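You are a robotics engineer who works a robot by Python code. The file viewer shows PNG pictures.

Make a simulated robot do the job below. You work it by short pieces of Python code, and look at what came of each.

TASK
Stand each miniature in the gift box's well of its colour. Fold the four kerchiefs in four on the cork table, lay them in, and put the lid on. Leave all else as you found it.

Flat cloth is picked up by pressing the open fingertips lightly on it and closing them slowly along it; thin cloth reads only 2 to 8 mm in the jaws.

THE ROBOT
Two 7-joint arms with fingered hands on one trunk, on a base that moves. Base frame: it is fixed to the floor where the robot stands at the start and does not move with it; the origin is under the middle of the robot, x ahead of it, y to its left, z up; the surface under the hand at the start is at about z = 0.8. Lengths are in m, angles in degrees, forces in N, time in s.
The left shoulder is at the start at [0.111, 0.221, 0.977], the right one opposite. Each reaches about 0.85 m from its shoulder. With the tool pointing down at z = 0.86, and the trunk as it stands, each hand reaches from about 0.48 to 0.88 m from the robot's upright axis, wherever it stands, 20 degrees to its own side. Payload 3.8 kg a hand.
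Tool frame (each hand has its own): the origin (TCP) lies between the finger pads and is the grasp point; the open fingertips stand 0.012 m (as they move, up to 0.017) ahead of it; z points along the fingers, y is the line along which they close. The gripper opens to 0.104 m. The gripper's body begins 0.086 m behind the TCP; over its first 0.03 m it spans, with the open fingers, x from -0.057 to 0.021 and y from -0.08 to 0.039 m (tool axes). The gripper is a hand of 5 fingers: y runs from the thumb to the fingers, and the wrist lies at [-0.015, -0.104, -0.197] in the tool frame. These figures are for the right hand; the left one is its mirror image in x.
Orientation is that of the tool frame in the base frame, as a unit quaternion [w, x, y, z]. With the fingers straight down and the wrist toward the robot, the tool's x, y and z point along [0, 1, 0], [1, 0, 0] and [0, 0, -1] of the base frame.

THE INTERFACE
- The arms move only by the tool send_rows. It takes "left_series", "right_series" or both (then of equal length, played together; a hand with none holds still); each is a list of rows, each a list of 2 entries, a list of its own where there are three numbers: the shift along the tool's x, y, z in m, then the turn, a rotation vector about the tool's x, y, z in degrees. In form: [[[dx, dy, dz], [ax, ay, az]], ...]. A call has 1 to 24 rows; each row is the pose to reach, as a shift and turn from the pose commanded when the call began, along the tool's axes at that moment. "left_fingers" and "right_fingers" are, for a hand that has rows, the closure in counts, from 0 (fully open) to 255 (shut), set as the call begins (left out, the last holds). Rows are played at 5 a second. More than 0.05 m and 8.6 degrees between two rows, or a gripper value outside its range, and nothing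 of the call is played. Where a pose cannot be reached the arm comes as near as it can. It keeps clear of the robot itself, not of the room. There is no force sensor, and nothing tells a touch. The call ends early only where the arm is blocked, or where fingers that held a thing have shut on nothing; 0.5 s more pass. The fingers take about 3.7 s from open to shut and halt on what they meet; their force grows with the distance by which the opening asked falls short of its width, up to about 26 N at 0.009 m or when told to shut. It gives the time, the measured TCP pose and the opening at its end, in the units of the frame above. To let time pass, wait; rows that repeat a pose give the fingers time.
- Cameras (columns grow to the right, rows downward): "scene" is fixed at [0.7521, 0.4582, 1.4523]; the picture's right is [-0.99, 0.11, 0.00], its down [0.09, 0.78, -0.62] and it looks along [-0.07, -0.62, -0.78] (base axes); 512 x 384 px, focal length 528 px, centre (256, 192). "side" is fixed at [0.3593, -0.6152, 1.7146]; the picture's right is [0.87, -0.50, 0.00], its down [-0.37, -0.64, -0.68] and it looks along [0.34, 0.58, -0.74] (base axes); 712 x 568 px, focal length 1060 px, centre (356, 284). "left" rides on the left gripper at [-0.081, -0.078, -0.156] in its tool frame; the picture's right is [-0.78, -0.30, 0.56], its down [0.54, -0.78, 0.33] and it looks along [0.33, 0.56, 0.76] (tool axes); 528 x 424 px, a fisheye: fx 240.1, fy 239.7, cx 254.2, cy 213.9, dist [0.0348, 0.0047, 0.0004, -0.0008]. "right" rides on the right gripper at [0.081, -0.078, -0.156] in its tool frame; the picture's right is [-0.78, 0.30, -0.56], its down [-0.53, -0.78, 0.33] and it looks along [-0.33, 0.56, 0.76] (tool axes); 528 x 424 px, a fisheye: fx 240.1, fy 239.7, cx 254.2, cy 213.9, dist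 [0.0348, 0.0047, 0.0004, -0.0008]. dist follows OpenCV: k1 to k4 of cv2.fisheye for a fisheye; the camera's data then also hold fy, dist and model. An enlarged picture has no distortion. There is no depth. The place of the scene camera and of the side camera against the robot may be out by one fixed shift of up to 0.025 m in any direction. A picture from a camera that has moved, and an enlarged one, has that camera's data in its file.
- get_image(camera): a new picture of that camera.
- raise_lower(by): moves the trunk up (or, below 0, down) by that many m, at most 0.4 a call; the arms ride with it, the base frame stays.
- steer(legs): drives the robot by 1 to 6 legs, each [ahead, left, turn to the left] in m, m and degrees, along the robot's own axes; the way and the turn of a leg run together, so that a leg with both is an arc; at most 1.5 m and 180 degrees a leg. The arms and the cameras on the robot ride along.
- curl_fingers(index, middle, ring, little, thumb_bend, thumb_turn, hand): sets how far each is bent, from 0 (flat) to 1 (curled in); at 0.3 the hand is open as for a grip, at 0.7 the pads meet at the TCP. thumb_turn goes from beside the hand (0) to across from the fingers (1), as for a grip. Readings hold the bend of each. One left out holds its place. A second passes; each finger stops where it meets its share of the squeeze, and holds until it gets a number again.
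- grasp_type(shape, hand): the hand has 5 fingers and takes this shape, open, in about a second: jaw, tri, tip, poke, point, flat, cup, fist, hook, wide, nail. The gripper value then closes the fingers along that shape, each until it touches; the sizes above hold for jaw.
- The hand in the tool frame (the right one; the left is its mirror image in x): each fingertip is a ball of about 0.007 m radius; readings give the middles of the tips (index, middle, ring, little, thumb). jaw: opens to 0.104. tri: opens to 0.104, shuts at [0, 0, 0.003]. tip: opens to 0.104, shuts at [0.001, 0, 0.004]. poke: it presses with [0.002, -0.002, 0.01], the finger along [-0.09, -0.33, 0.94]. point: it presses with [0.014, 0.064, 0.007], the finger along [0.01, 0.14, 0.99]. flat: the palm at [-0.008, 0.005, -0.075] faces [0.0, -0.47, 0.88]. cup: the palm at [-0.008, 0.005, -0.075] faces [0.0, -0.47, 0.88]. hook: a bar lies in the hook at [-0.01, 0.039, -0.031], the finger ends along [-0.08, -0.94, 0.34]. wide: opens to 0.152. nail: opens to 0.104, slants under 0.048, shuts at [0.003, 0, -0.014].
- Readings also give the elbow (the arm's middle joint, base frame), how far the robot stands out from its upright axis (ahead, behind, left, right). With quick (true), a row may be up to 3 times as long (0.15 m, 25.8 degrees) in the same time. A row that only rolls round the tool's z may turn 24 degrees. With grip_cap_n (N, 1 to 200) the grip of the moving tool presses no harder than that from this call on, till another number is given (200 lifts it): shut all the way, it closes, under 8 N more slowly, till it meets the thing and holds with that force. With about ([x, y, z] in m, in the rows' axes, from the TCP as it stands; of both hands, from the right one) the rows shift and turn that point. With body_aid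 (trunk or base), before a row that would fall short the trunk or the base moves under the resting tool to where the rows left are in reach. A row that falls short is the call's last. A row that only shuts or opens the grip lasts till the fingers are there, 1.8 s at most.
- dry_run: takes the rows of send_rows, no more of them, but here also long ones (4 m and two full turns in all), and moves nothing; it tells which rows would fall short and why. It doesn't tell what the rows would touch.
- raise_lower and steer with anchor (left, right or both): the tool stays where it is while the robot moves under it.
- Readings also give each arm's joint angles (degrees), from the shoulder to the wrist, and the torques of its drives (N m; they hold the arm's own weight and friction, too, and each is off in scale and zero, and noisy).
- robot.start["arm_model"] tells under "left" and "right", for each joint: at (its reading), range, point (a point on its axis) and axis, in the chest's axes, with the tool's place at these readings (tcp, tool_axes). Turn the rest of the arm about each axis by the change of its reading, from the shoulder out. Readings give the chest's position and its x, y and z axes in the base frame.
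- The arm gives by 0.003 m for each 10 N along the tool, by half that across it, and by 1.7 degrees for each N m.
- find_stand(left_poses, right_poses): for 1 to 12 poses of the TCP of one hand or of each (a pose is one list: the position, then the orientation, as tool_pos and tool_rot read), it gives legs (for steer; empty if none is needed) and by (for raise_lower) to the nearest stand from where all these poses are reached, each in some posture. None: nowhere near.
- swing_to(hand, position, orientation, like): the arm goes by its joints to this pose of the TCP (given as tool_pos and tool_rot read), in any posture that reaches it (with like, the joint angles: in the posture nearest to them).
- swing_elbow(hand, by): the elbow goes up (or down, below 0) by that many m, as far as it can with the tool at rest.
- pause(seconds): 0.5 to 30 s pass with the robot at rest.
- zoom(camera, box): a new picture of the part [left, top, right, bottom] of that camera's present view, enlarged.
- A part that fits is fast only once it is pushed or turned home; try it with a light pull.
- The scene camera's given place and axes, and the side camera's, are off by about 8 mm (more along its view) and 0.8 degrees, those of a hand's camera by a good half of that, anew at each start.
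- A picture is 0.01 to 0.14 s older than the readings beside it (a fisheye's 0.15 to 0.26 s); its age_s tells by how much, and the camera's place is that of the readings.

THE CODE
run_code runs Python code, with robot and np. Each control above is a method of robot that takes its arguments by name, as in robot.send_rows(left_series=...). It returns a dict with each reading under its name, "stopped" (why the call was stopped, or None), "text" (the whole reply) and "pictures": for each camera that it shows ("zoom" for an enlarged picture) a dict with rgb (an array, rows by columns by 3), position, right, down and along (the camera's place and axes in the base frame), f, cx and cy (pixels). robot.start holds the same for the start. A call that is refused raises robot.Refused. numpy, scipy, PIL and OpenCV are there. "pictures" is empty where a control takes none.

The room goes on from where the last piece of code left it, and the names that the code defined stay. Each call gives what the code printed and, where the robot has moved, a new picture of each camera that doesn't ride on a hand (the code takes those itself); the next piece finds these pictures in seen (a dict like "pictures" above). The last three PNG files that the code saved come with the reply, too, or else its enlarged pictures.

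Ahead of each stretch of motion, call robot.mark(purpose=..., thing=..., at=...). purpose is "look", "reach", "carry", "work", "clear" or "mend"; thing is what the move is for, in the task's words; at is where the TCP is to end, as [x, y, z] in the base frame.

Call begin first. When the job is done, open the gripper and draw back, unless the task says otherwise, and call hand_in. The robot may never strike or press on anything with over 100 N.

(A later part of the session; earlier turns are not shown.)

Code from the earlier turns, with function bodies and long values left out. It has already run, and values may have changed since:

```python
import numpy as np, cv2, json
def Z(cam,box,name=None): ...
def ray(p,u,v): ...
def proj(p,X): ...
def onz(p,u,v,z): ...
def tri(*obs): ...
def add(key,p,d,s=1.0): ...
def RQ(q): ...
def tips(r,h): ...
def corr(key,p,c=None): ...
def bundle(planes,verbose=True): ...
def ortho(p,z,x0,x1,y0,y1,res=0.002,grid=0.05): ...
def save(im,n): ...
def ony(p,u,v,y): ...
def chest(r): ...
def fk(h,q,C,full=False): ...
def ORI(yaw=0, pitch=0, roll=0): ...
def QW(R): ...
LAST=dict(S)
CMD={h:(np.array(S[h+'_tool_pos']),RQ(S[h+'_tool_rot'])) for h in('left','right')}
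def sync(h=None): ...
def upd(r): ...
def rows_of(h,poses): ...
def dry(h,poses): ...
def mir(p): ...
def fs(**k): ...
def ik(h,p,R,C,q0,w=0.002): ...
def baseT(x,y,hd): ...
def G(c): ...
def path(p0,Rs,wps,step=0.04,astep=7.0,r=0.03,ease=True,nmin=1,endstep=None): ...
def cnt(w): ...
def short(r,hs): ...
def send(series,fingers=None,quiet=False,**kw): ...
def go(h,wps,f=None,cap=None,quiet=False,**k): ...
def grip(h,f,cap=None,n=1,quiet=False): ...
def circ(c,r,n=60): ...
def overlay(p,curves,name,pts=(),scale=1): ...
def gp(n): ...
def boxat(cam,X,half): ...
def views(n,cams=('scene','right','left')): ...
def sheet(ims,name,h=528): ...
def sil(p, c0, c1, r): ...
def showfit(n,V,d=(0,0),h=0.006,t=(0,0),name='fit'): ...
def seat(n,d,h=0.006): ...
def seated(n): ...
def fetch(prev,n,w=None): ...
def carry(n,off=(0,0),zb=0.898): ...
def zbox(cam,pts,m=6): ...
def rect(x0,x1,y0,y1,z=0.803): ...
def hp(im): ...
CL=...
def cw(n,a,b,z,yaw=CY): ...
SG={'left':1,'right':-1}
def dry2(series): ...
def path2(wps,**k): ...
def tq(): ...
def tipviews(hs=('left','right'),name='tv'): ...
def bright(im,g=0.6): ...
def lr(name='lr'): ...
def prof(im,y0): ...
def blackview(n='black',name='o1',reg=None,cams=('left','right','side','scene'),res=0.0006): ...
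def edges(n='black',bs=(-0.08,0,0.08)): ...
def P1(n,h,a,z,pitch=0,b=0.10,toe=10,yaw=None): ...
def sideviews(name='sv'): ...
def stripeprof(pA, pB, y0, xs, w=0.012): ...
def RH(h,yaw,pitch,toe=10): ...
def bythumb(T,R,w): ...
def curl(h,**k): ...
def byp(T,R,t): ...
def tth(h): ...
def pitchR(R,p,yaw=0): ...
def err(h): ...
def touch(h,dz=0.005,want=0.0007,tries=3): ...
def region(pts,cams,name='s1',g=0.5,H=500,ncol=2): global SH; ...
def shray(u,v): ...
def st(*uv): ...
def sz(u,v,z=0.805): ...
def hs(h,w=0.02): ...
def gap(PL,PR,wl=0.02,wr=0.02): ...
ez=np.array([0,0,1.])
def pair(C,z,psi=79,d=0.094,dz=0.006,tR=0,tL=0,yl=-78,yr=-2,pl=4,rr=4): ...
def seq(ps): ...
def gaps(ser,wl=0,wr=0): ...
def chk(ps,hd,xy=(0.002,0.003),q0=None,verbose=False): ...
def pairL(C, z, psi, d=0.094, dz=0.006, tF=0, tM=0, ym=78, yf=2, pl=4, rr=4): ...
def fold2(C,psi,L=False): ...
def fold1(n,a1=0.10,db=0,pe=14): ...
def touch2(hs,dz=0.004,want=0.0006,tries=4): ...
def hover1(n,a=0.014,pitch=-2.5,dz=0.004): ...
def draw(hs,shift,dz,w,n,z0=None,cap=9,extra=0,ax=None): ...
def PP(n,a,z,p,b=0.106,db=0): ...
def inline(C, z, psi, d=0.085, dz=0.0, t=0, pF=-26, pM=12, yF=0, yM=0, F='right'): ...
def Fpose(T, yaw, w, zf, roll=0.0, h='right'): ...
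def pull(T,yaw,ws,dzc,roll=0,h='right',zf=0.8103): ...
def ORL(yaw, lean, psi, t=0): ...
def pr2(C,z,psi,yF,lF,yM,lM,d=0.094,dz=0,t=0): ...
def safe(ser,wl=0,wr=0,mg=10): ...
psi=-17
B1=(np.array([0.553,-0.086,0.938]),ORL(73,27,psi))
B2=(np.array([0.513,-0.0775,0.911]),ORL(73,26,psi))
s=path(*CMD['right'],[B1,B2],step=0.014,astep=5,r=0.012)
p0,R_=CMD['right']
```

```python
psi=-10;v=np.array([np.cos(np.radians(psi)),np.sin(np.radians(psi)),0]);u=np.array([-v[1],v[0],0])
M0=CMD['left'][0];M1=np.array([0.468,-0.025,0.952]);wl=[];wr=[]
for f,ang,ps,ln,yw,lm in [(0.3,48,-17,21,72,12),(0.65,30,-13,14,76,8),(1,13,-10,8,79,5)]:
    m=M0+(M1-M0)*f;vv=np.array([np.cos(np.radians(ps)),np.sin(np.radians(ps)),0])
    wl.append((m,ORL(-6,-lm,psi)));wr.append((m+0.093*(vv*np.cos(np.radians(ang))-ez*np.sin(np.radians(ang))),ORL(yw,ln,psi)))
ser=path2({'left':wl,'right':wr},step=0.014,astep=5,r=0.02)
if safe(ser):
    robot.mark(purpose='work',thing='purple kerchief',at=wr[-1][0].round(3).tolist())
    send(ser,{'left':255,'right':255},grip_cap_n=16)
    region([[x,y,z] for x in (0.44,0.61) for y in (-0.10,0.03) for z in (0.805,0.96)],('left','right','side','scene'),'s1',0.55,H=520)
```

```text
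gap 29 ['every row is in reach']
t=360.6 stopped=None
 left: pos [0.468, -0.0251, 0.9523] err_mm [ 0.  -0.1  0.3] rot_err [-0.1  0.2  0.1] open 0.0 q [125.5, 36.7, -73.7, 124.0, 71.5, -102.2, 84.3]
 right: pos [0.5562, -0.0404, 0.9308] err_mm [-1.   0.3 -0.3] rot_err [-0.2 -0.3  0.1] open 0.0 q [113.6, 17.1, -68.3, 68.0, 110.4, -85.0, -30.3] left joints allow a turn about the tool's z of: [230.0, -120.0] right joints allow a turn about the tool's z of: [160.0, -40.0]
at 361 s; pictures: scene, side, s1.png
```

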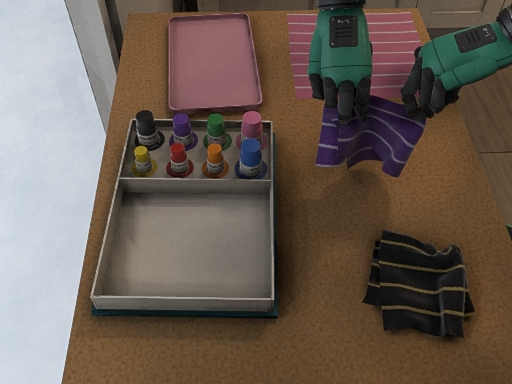

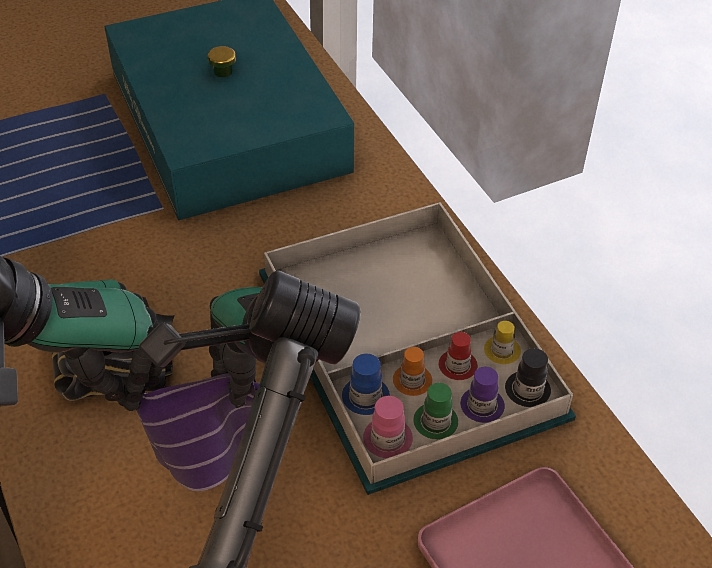

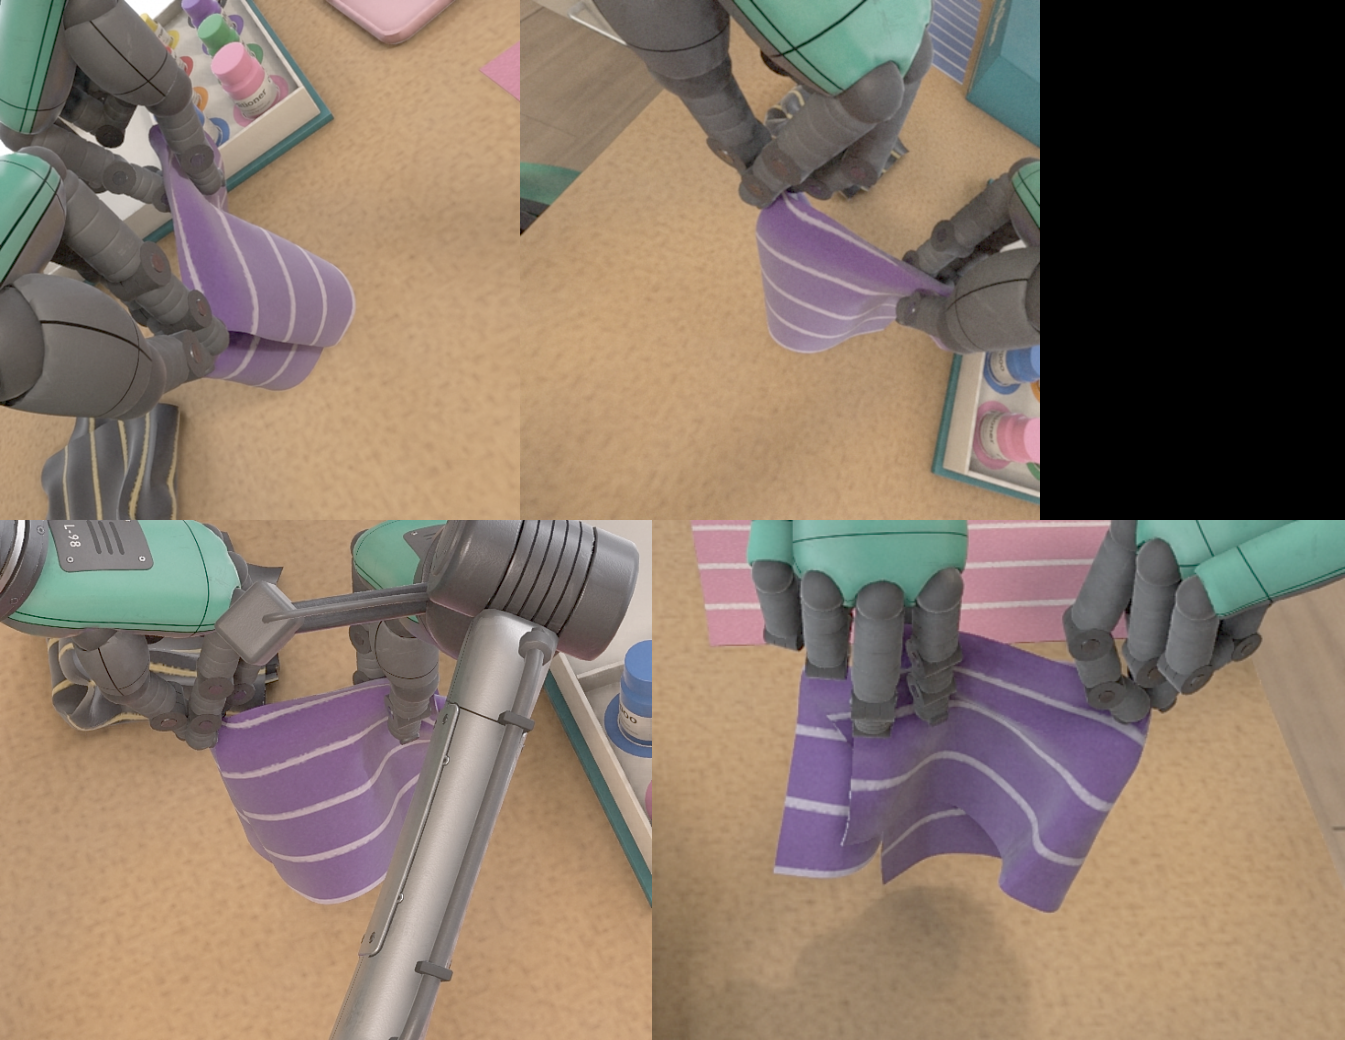

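```python
psi=-7;v=np.array([np.cos(np.radians(psi)),np.sin(np.radians(psi)),0]);u=np.array([-v[1],v[0],0])
Cq=np.array([0.5125,-0.033,0])
def q2(s,z,dz,t,d=0.091,lF=5,lM=5,yF=86): return pr2(Cq+u*s,z,psi,yF,lF,1,lM,d,dz,t)
ser=path2(seq([q2(-0.025,0.898,0.018,10),q2(-0.07,0.872,0.012,17),q2(-0.112,0.842,0.006,17,d=0.092),q2(-0.138,0.824,0.002,13,d=0.093)]),step=0.018,astep=5,r=0.03)
if safe(ser):
    robot.mark(purpose='work',thing='purple kerchief',at=ser['right'][-1][0].round(3).tolist())
    send(ser)
    region([[x,y,z] for x in (0.42,0.61) for y in (-0.21,-0.02) for z in (0.805,0.84)],('left','right','side','scene'),'s1',0.55,H=520)
```

```text
gap 35 ['every row is in reach']
t=364.2 stopped=None
 left: pos [0.4497, -0.1646, 0.8268] err_mm [ 0.2 -0.3  0.8] rot_err [0.  0.  0.2] open 0.0 q [130.0, 0.5, -98.6, 102.1, 67.9, -97.7, 97.0]
 right: pos [0.5417, -0.1755, 0.8239] err_mm [-0.1  0.1 -0.1] rot_err [ 0.1 -0.3 -0. ] open 0.0 q [92.0, 43.6, -60.8, 84.6, 116.2, -75.9, -50.2] left joints allow a turn about the tool's z of: [190.0, -60.0] right joints allow a turn about the tool's z of: [230.0, -100.0]
at 365 s; pictures: scene, side, s1.png
```

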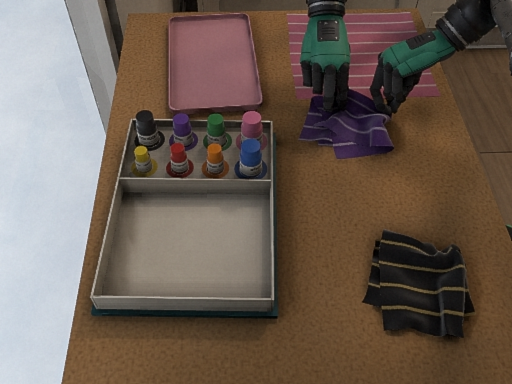

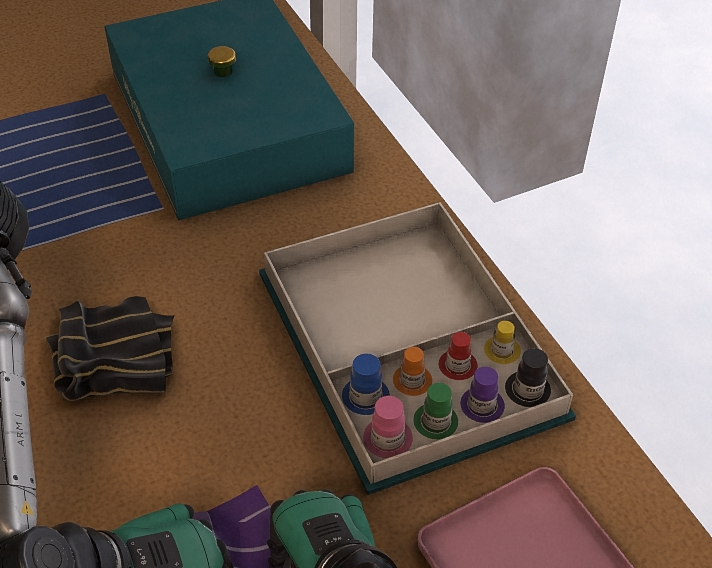

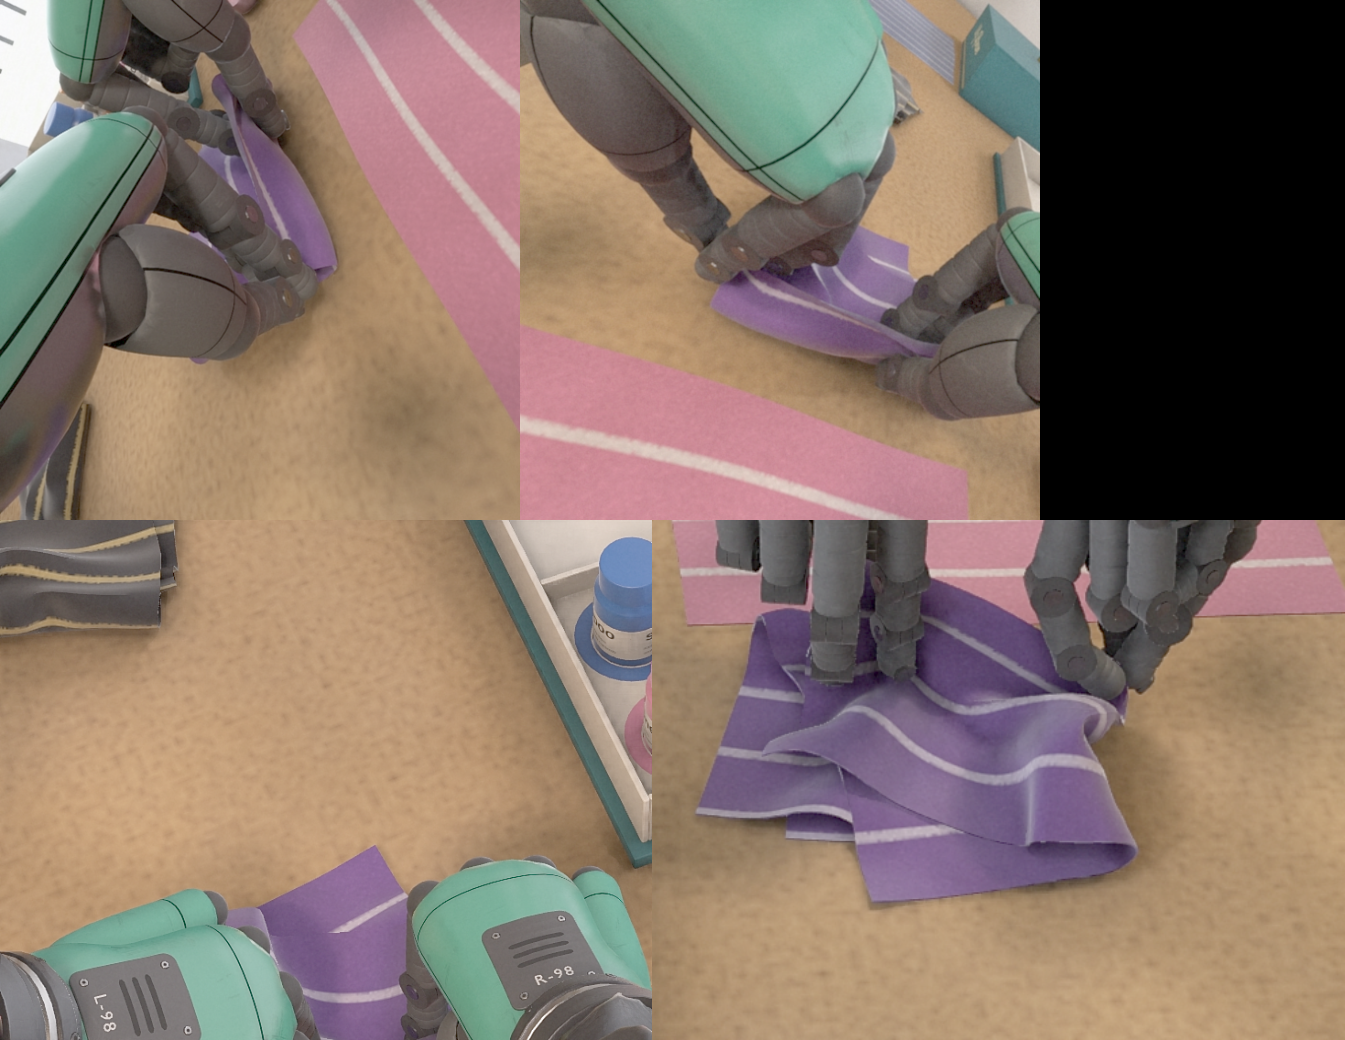

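```python
print('inner right',sz(698,812),'outer right',sz(787,838),'inner left',sz(870,905,0.806),st((870,905),(376,846),(908,246)))
print('outer left',sz(762,752,0.815),sz(762,752,0.83),'crease end',sz(1137,855,0.812),'inner ridge tip',sz(757,618,0.83))
blackview('purple','o1',reg=(0.42,0.63,-0.23,-0.02),res=0.00042)
```

```text
inner right [ 0.6103 -0.121   0.805 ] outer right [ 0.5815 -0.1054  0.805 ] inner left [ 0.5593 -0.0709  0.806 ] (array([ 0.5578, -0.0716,  0.8051]), [np.float64(1.2), np.float64(1.1), np.float64(2.0)])
outer left [ 0.5854 -0.138   0.815 ] [ 0.5893 -0.1234  0.83  ] crease end [ 0.4656 -0.0785  0.812 ] inner ridge tip [ 0.5793 -0.1906  0.83  ]
at 365 s; pictures: o1.png
```

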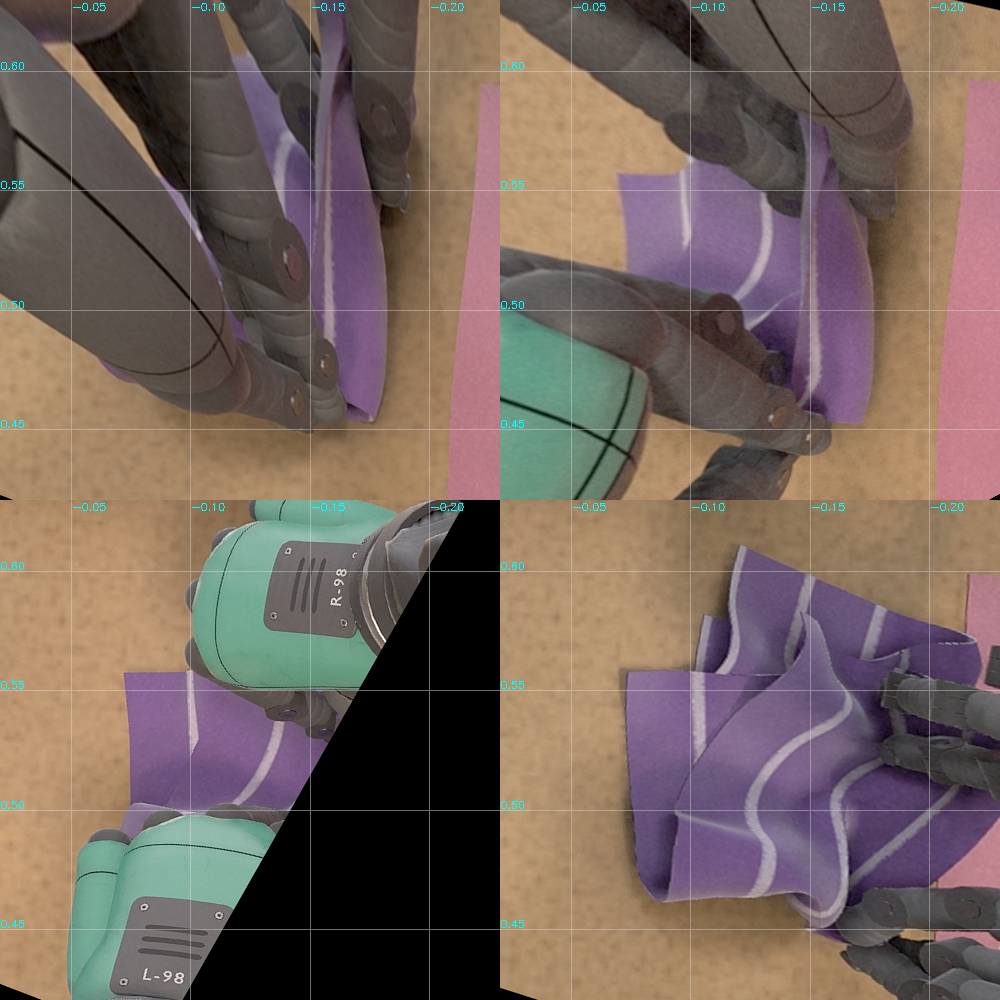

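```python
Rd=ORI(86,-16,0);tf=np.array([0.0008,0.032/2+0.0072,0.0044])
D0=byp([0.541,-0.150,0.822],Rd,tf)
p0,R_=CMD['right']
s=path(p0,R_,[(p0+[0,0.003,0.004],ORI(83,0,3)),D0],step=0.006,astep=6,nmin=6)
if safe({'right':s},0,0.032):
    robot.mark(purpose='mend',thing='purple kerchief',at=D0[0].round(3).tolist())
    send({'right':s},{'right':cnt(0.032)})
    print(np.round(tips(LAST,'right')[[0,1,4]],4))
    blackview('purple','o1',reg=(0.42,0.63,-0.23,-0.02),res=0.00042)
    region([[x,y,z] for x in (0.48,0.61) for y in (-0.21,-0.07) for z in (0.805,0.84)],('left','right','side','scene'),'s1',0.55,H=500)
```

```text
gap 30 ['every row is in reach']
t=366.3 stopped=None
 right: pos [0.541, -0.1713, 0.833] err_mm [ 0.7 -0.2  0.4] rot_err [-0.3  0.1 -0.1] open 0.0324 q [105.9, 32.8, -71.1, 83.7, 98.4, -90.6, -42.6] right joints allow a turn about the tool's z of: [110.0, -70.0]
[[ 0.5342 -0.1506  0.8226]
 [ 0.552  -0.1507  0.8233]
 [ 0.5394 -0.1957  0.8365]]
at 369 s; pictures: scene, side, o1.png, s1.png
```

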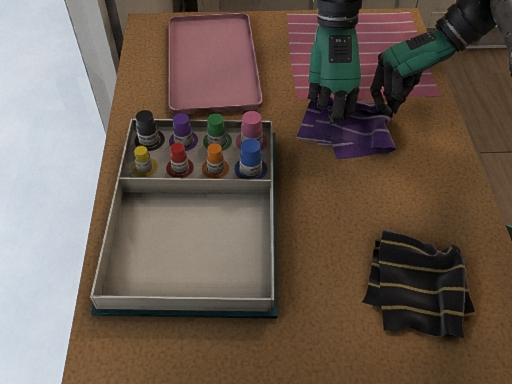

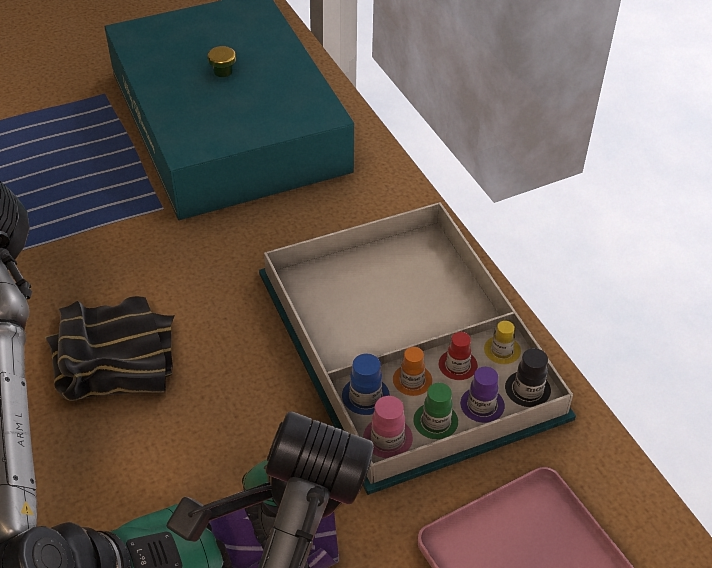

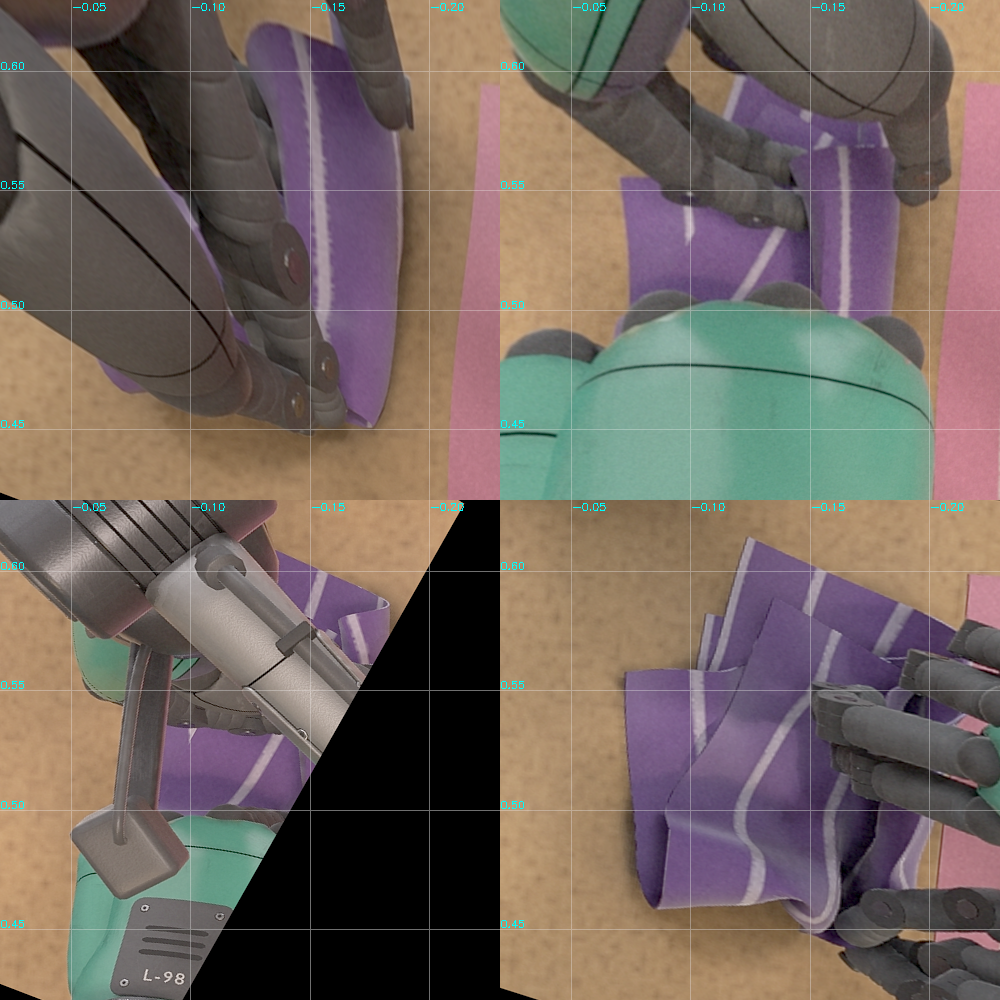

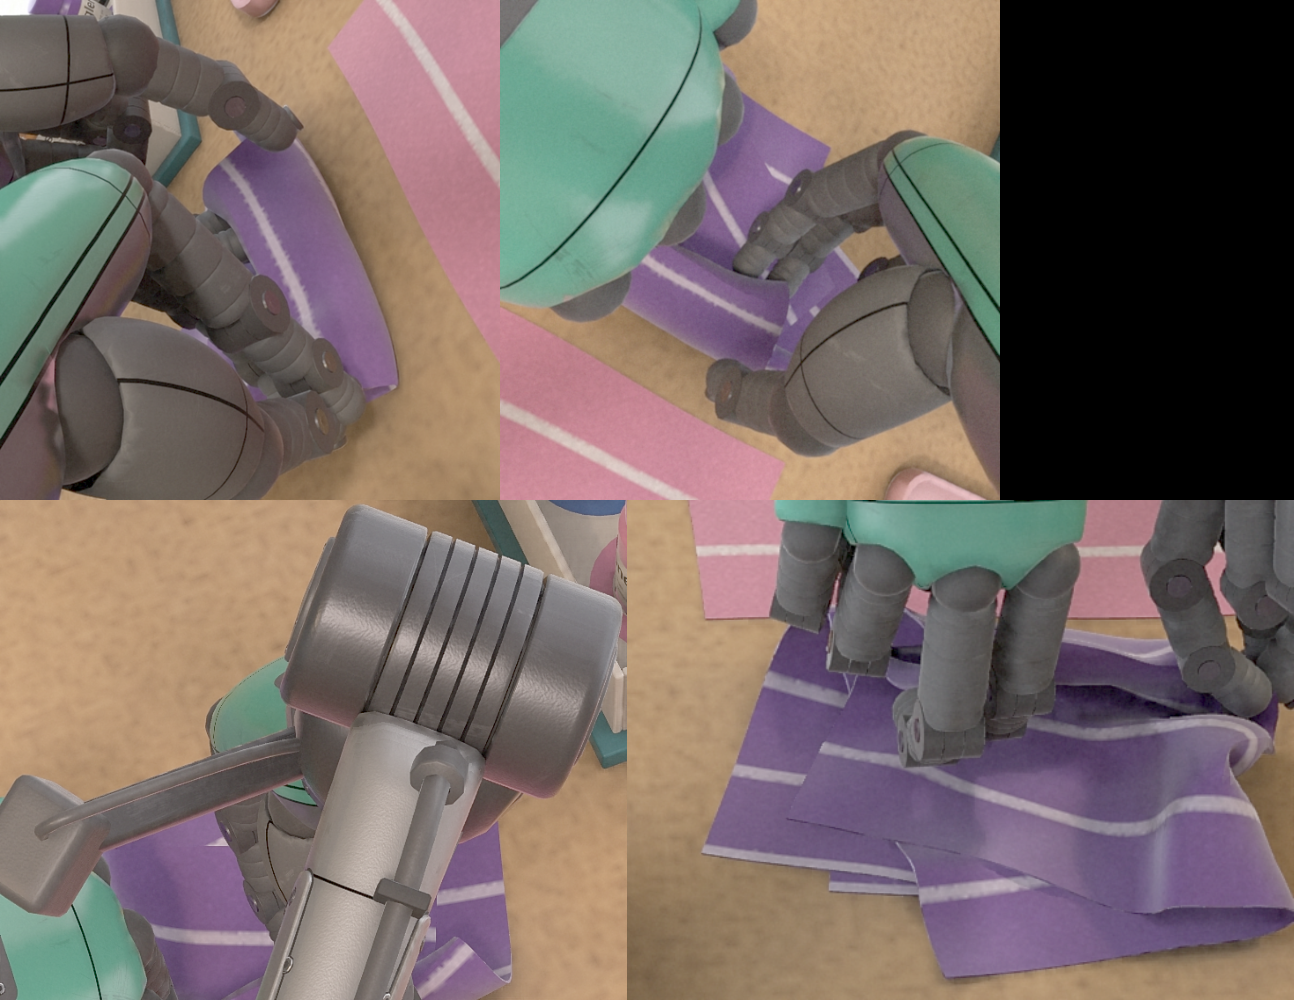

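```python
send({'right':[byp([0.5435,-0.146,0.8165],Rd,tf)]},quiet=True)
zt=touch2(['right'],0.004)
p0,R_=CMD['right'];p0=np.r_[p0[:2],zt['right']]
s=path(p0,R_,[(p0+[-0.004,0.015,0],ORI(93,-16,0)),(p0+[-0.010,0.029,0],ORI(98,-16,0))],step=0.007,r=0.005)
if safe({'right':s},0,0.032,mg=8):
    send({'right':s})
    blackview('purple','o1',reg=(0.42,0.63,-0.23,-0.02),res=0.00042,cams=('side','scene'))
```

```text
right z 0.8231 press -0.8 tips [0.8126 0.8132 0.8264]
right z 0.8221 press 0.2 tips [0.8125 0.8132 0.8264]
right z 0.8211 press -0.5 tips [0.8109 0.8116 0.8246]
right z 0.8201 press 0.1 tips [0.8106 0.8112 0.8242]
gap 21 ['every row is in reach']
t=373.9 stopped=None
 right: pos [0.5334, -0.1389, 0.8211] err_mm [ 0.6 -0.8  2. ] rot_err [ 0.  -0.5  0.2] open 0.0312 q [105.4, 28.7, -72.3, 83.4, 99.7, -91.0, -51.1] right joints allow a turn about the tool's z of: [70.0, -60.0]
at 374 s; pictures: scene, side, o1.png
```

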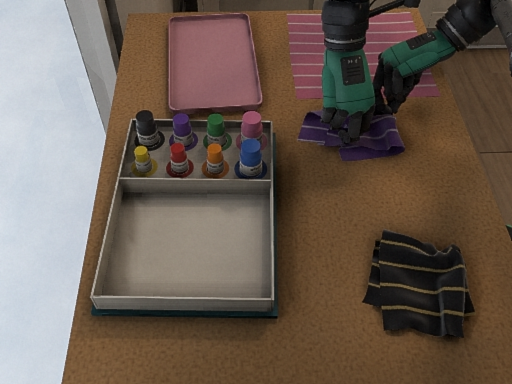

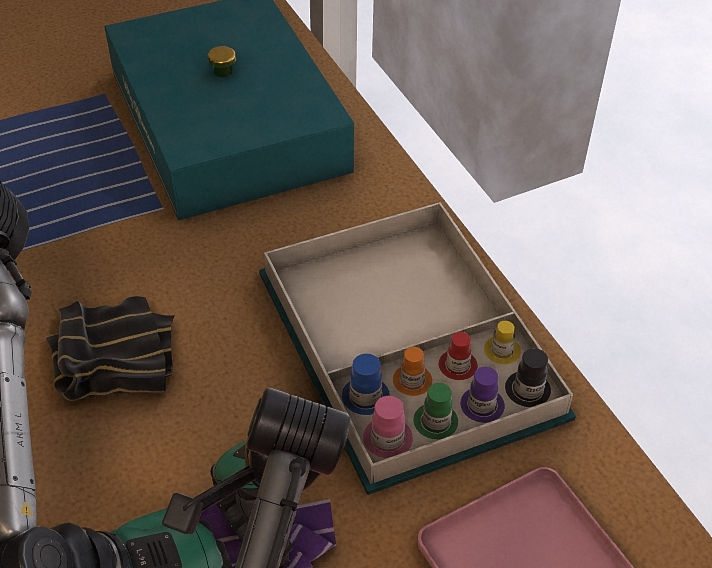

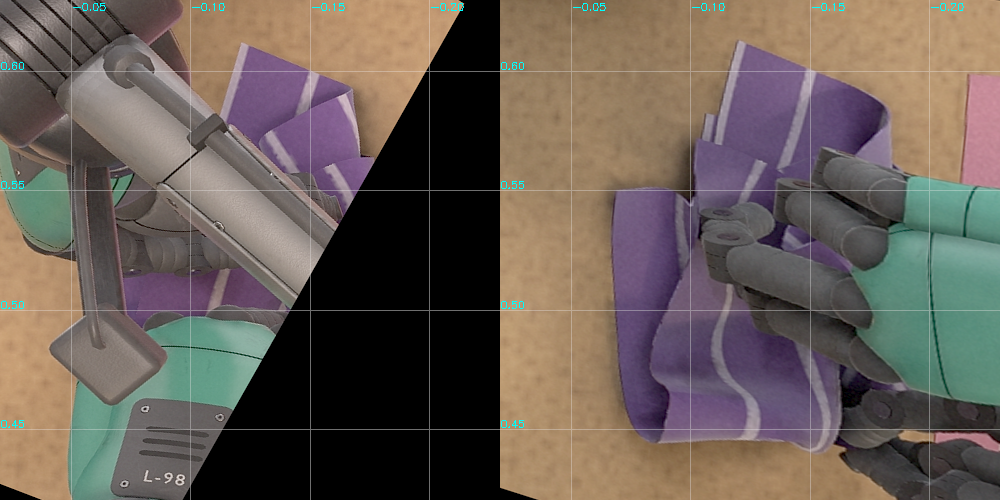

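```python
Re=ORI(92,-14,-10);tix=np.array(LAST['right_fingertips'][0])
p0,R_=CMD['right']
E0=byp([0.596,-0.133,0.8145],Re,tix)
s=path(p0,R_,[(p0+[0.004,0,0.028],R_),(E0[0]+[0,0,0.028],Re),E0],step=0.018,astep=6,r=0.015)
if safe({'right':s},0,0.032,mg=8):
    robot.mark(purpose='mend',thing='purple kerchief',at=E0[0].round(3).tolist())
    send({'right':s})
    zt=touch2(['right'],0.0042,tries=3);print(np.round(tips(LAST,'right')[[0,1,4]],4))
    region([[x,y,z] for x in (0.52,0.63) for y in (-0.19,-0.06) for z in (0.805,0.83)],('left','right','side','scene'),'s1',0.55,H=500)
```

```text
gap 26 ['every row is in reach']
t=375.9 stopped=None
 right: pos [0.6047, -0.1533, 0.8257] err_mm [ 0.3 -0.2  0.4] rot_err [-0.2 -0.2  0. ] open 0.0324 q [106.2, 26.1, -71.6, 73.0, 94.8, -84.1, -58.5] right joints allow a turn about the tool's z of: [100.0, -40.0]
right z 0.8211 press -0.5 tips [0.8097 0.8138 0.8237]
right z 0.8201 press 0.5 tips [0.8097 0.8138 0.8237]
[[ 0.5964 -0.1332  0.8097]
 [ 0.6142 -0.1314  0.8138]
 [ 0.6066 -0.1784  0.8237]]
at 377 s; pictures: scene, side, s1.png
```

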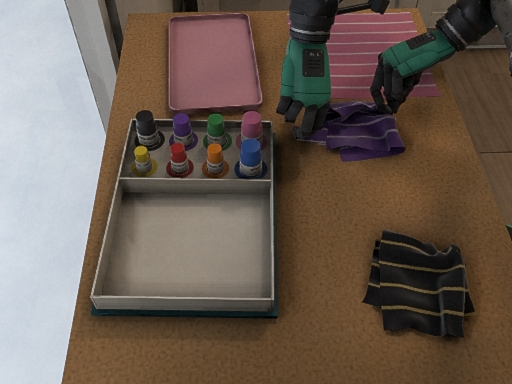

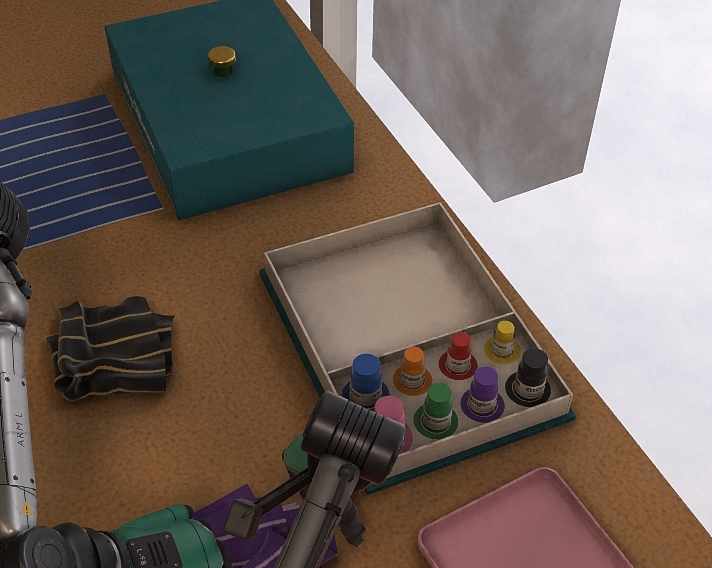

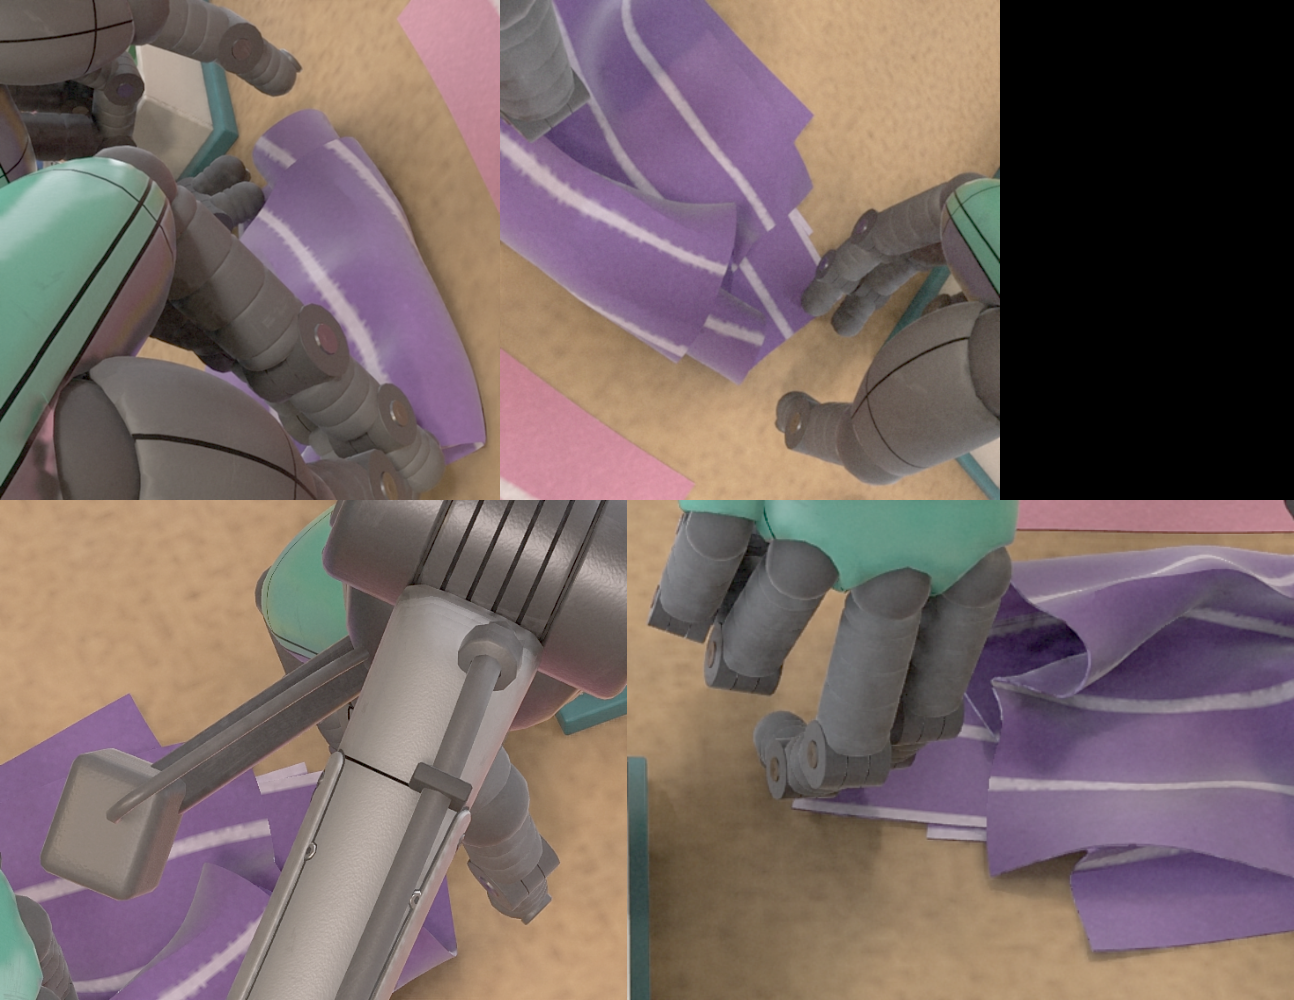

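```python
p0,R_=CMD['right']
s=path(p0,R_,[(p0+[-0.004,0.018,0.0002],R_),(p0+[-0.011,0.036,0.0002],R_)],step=0.008,r=0.005)
send({'right':s},quiet=True)
robot.mark(purpose='clear',thing='purple kerchief',at=[0.58,-0.16,0.9])
pr,Rr=CMD['right'];pl,Rl=CMD['left']
sR=path(pr,Rr,[(pr+[0,0,0.04],Rr),(np.array([0.575,-0.165,0.895]),ORI(72,-2,0))],step=0.014,r=0.02)
sL=[(pl+[0,0,0.0007*k],Rl) for k in range(1,5)];sL+=path(*sL[-1],[(pl+[0,0,0.03],Rl),(np.array([0.45,-0.13,0.895]),ORI(-12,3,0))],step=0.02,r=0.015)
if safe({'left':sL,'right':sR},0.034,0.032):
    send({'left':sL,'right':sR},{'left':cnt(0.034)})
    blackview('purple','o1',reg=(0.42,0.63,-0.23,-0.02),res=0.00042)
```

```text
gap 21 ['every row is in reach']
t=381.2 stopped=None
 left: pos [0.4494, -0.1304, 0.8955] err_mm [-0.6 -0.4  0.5] rot_err [ 0.2 -0.   0.1] open 0.0339 q [131.4, 18.9, -88.5, 114.8, 71.1, -91.0, 92.0]
 right: pos [0.5758, -0.1648, 0.8948] err_mm [ 0.8  0.2 -0.2] rot_err [-0.1 -0.3  0.1] open 0.0324 q [107.8, 34.5, -65.7, 79.0, 103.3, -83.0, -34.9] left joints allow a turn about the tool's z of: [190.0, -110.0] right joints allow a turn about the tool's z of: [190.0, -60.0]
at 381 s; pictures: scene, side, o1.png
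```

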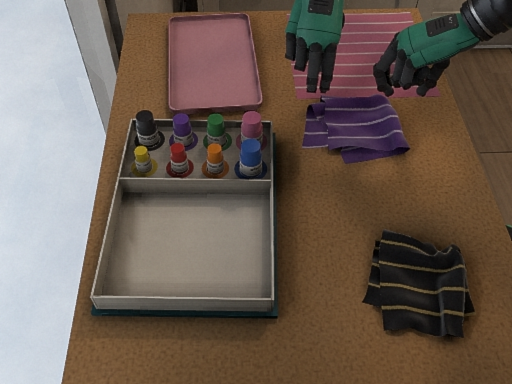

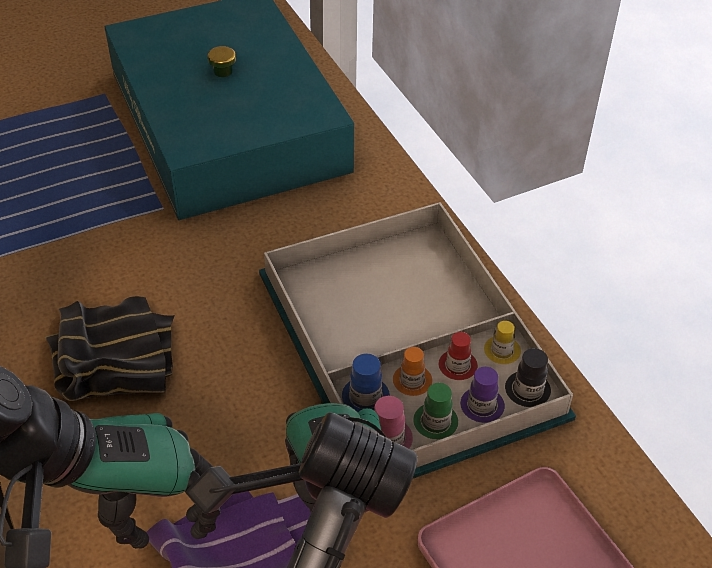

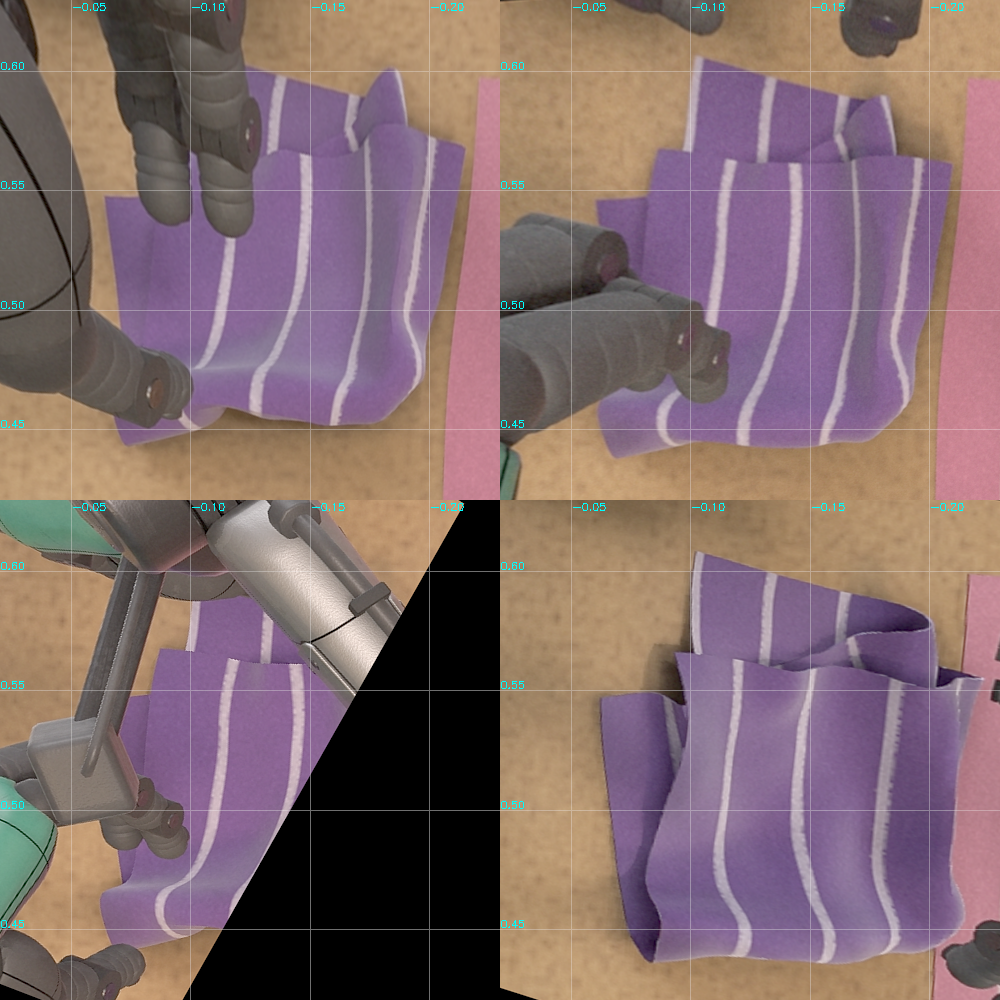

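```python
for hd in (-26,-30,-34): print(hd,chk(fold1('pink',0.105,0,12),hd,(-0.022,0)))
robot.mark(purpose='reach',thing='pink kerchief',at=[0.47,-0.44,0.82])
r=upd(robot.steer(legs=[[0,0,-21]]));sync()
print(r['stopped'],r['t'],r['robot x, y, heading'],r['left_tool_pos'],r['right_tool_pos'])
blackview('pink','o1',cams=('left','right','scene'))
```

```text
-26 l: err 0.0 margin (16, 'j6') elbow 87-120 | r: err 0.0 margin (26, 'j4') elbow 68-118
-30 l: err 0.0 margin (14, 'j6') elbow 92-123 | r: err 0.0 margin (29, 'j4') elbow 61-115
-34 l: err 0.0 margin (12, 'j6') elbow 96-127 | r: err 0.0 margin (33, 'j4') elbow 54-111
None 382.8 [-0.0228, 0.001, -29.2] [0.3707, -0.2909, 0.8954] [0.476, -0.3693, 0.8949]
at 383 s; pictures: scene, side, o1.png
```

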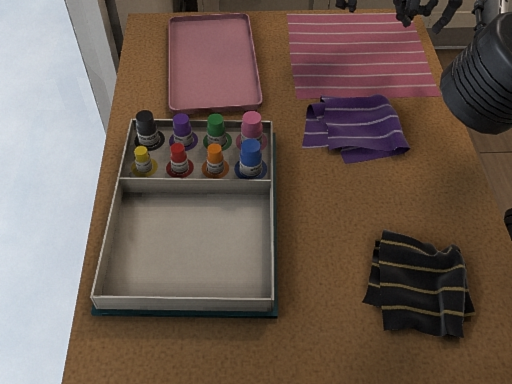

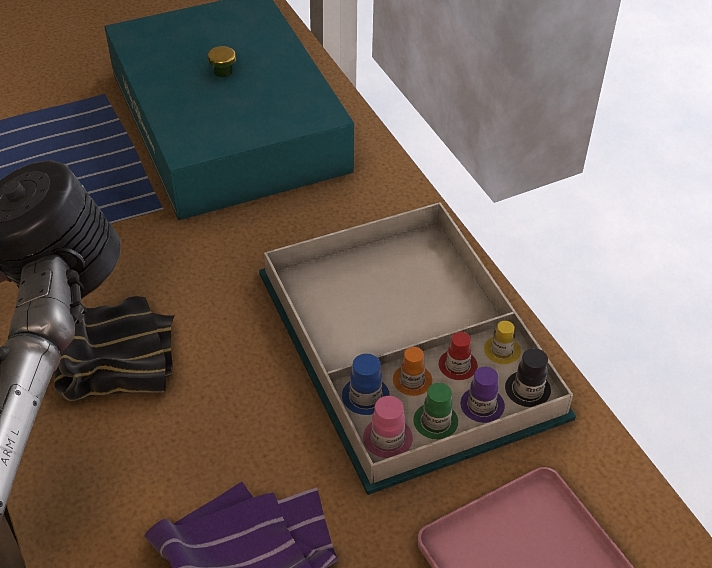

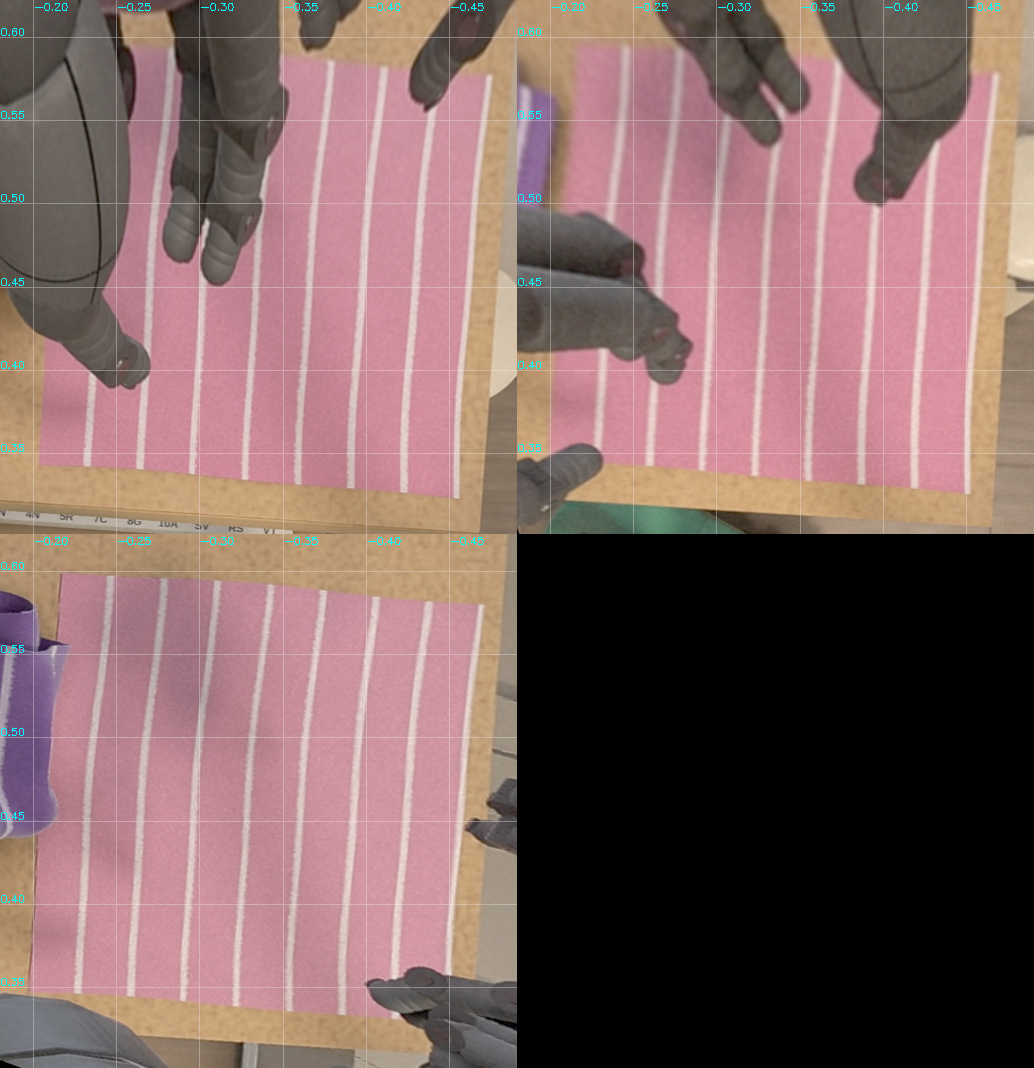

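```python
print(LAST['left_elbow'],LAST['right_elbow'])
CL['pink']=(0.461,-0.336);ZC={'left':0.8168,'right':0.8142}
H=hover1('pink',a=0.009,dz=0.0035)
ser=path2({'left':[(H['left'][0]+[-0.035,-0.004,0.05],ORI(-22,0,0)),(H['left'][0]+[0,0,0.022],H['left'][1]),H['left']],'right':[(H['right'][0]+[0.006,0.012,0.055],ORI(22,-2,0)),(H['right'][0]+[0,0,0.022],H['right'][1]),H['right']]},step=0.022,astep=7,r=0.025)
if safe(ser,0.05,0.05):
    robot.mark(purpose='reach',thing='pink kerchief',at=H['right'][0].round(3).tolist())
    send(ser,{h:cnt(0.05) for h in SG})
    zt=touch2(list(SG));print(zt)
```

```text
[0.4482, 0.0671, 1.0811] [0.1199, -0.496, 0.9789]
gap 20 ['every row is in reach']
t=385.0 stopped=None
 left: pos [0.4777, -0.2312, 0.8198] err_mm [-0.4 -0.2 -0.5] rot_err [-0.2  0.1 -0.1] open 0.0495 q [124.2, 32.2, -96.3, 113.3, 66.3, -89.3, 96.4]
 right: pos [0.462, -0.4424, 0.8179] err_mm [ 0.2 -0.   0.2] rot_err [ 0.1 -0.1 -0. ] open 0.0491 q [102.5, 49.7, -72.8, 95.9, 79.9, -67.2, 10.9] left joints allow a turn about the tool's z of: [230.0, -120.0] right joints allow a turn about the tool's z of: [160.0, -100.0]
left z 0.8163 press 1.4 tips [0.8121 0.8123 0.8155]
right z 0.8137 press 1.0 tips [0.8101 0.8087 0.8133]
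{'left': np.float64(0.8170999999999999), 'right': np.float64(0.8140999999999999)}
at 386 s; pictures: scene, side
```

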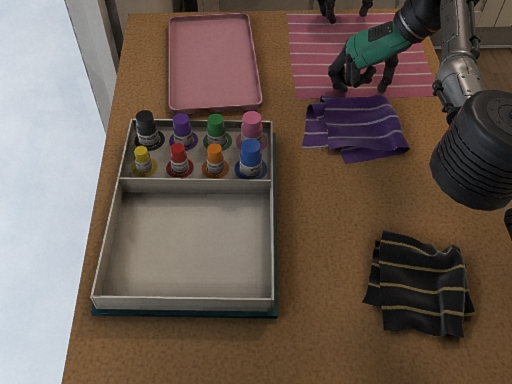

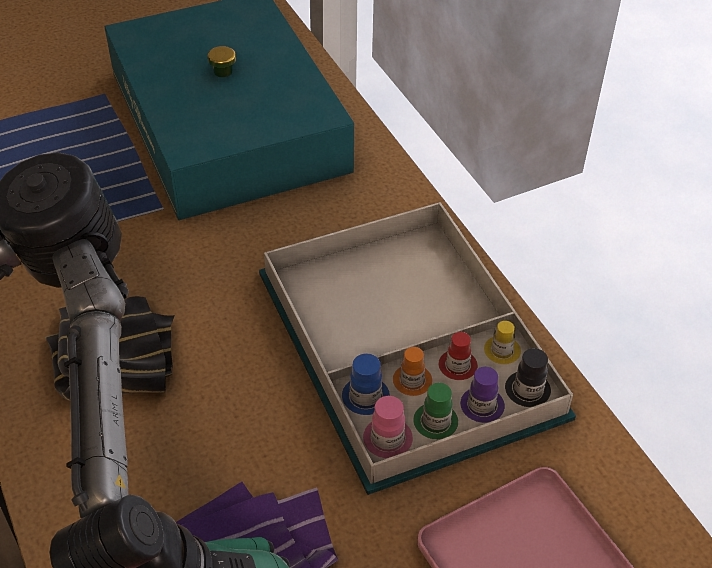

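```python
n='pink';axm=-cw(n,1,0,0)+cw(n,0,0,0)
robot.mark(purpose='work',thing='pink kerchief',at=(CMD['right'][0]-[0.018,0,0]).round(3).tolist())
draw(list(SG),0.014,-0.0008,0.021,5,zt,ax=axm)
sideviews('sv')
```

```text
left t 387.5 None open 0.0215 err [-0.1  0.  -0.1] [[0.474, -0.2407, 0.8119], [0.4812, -0.2253, 0.8137], [0.4572, -0.2282, 0.8158]]
right t 387.5 None open 0.0211 err [ 0.3 -0.1  0.7] [[0.4643, -0.4317, 0.8088], [0.4654, -0.4483, 0.8105], [0.4321, -0.4431, 0.8124]]
at 388 s; pictures: scene, side, sv.png
```

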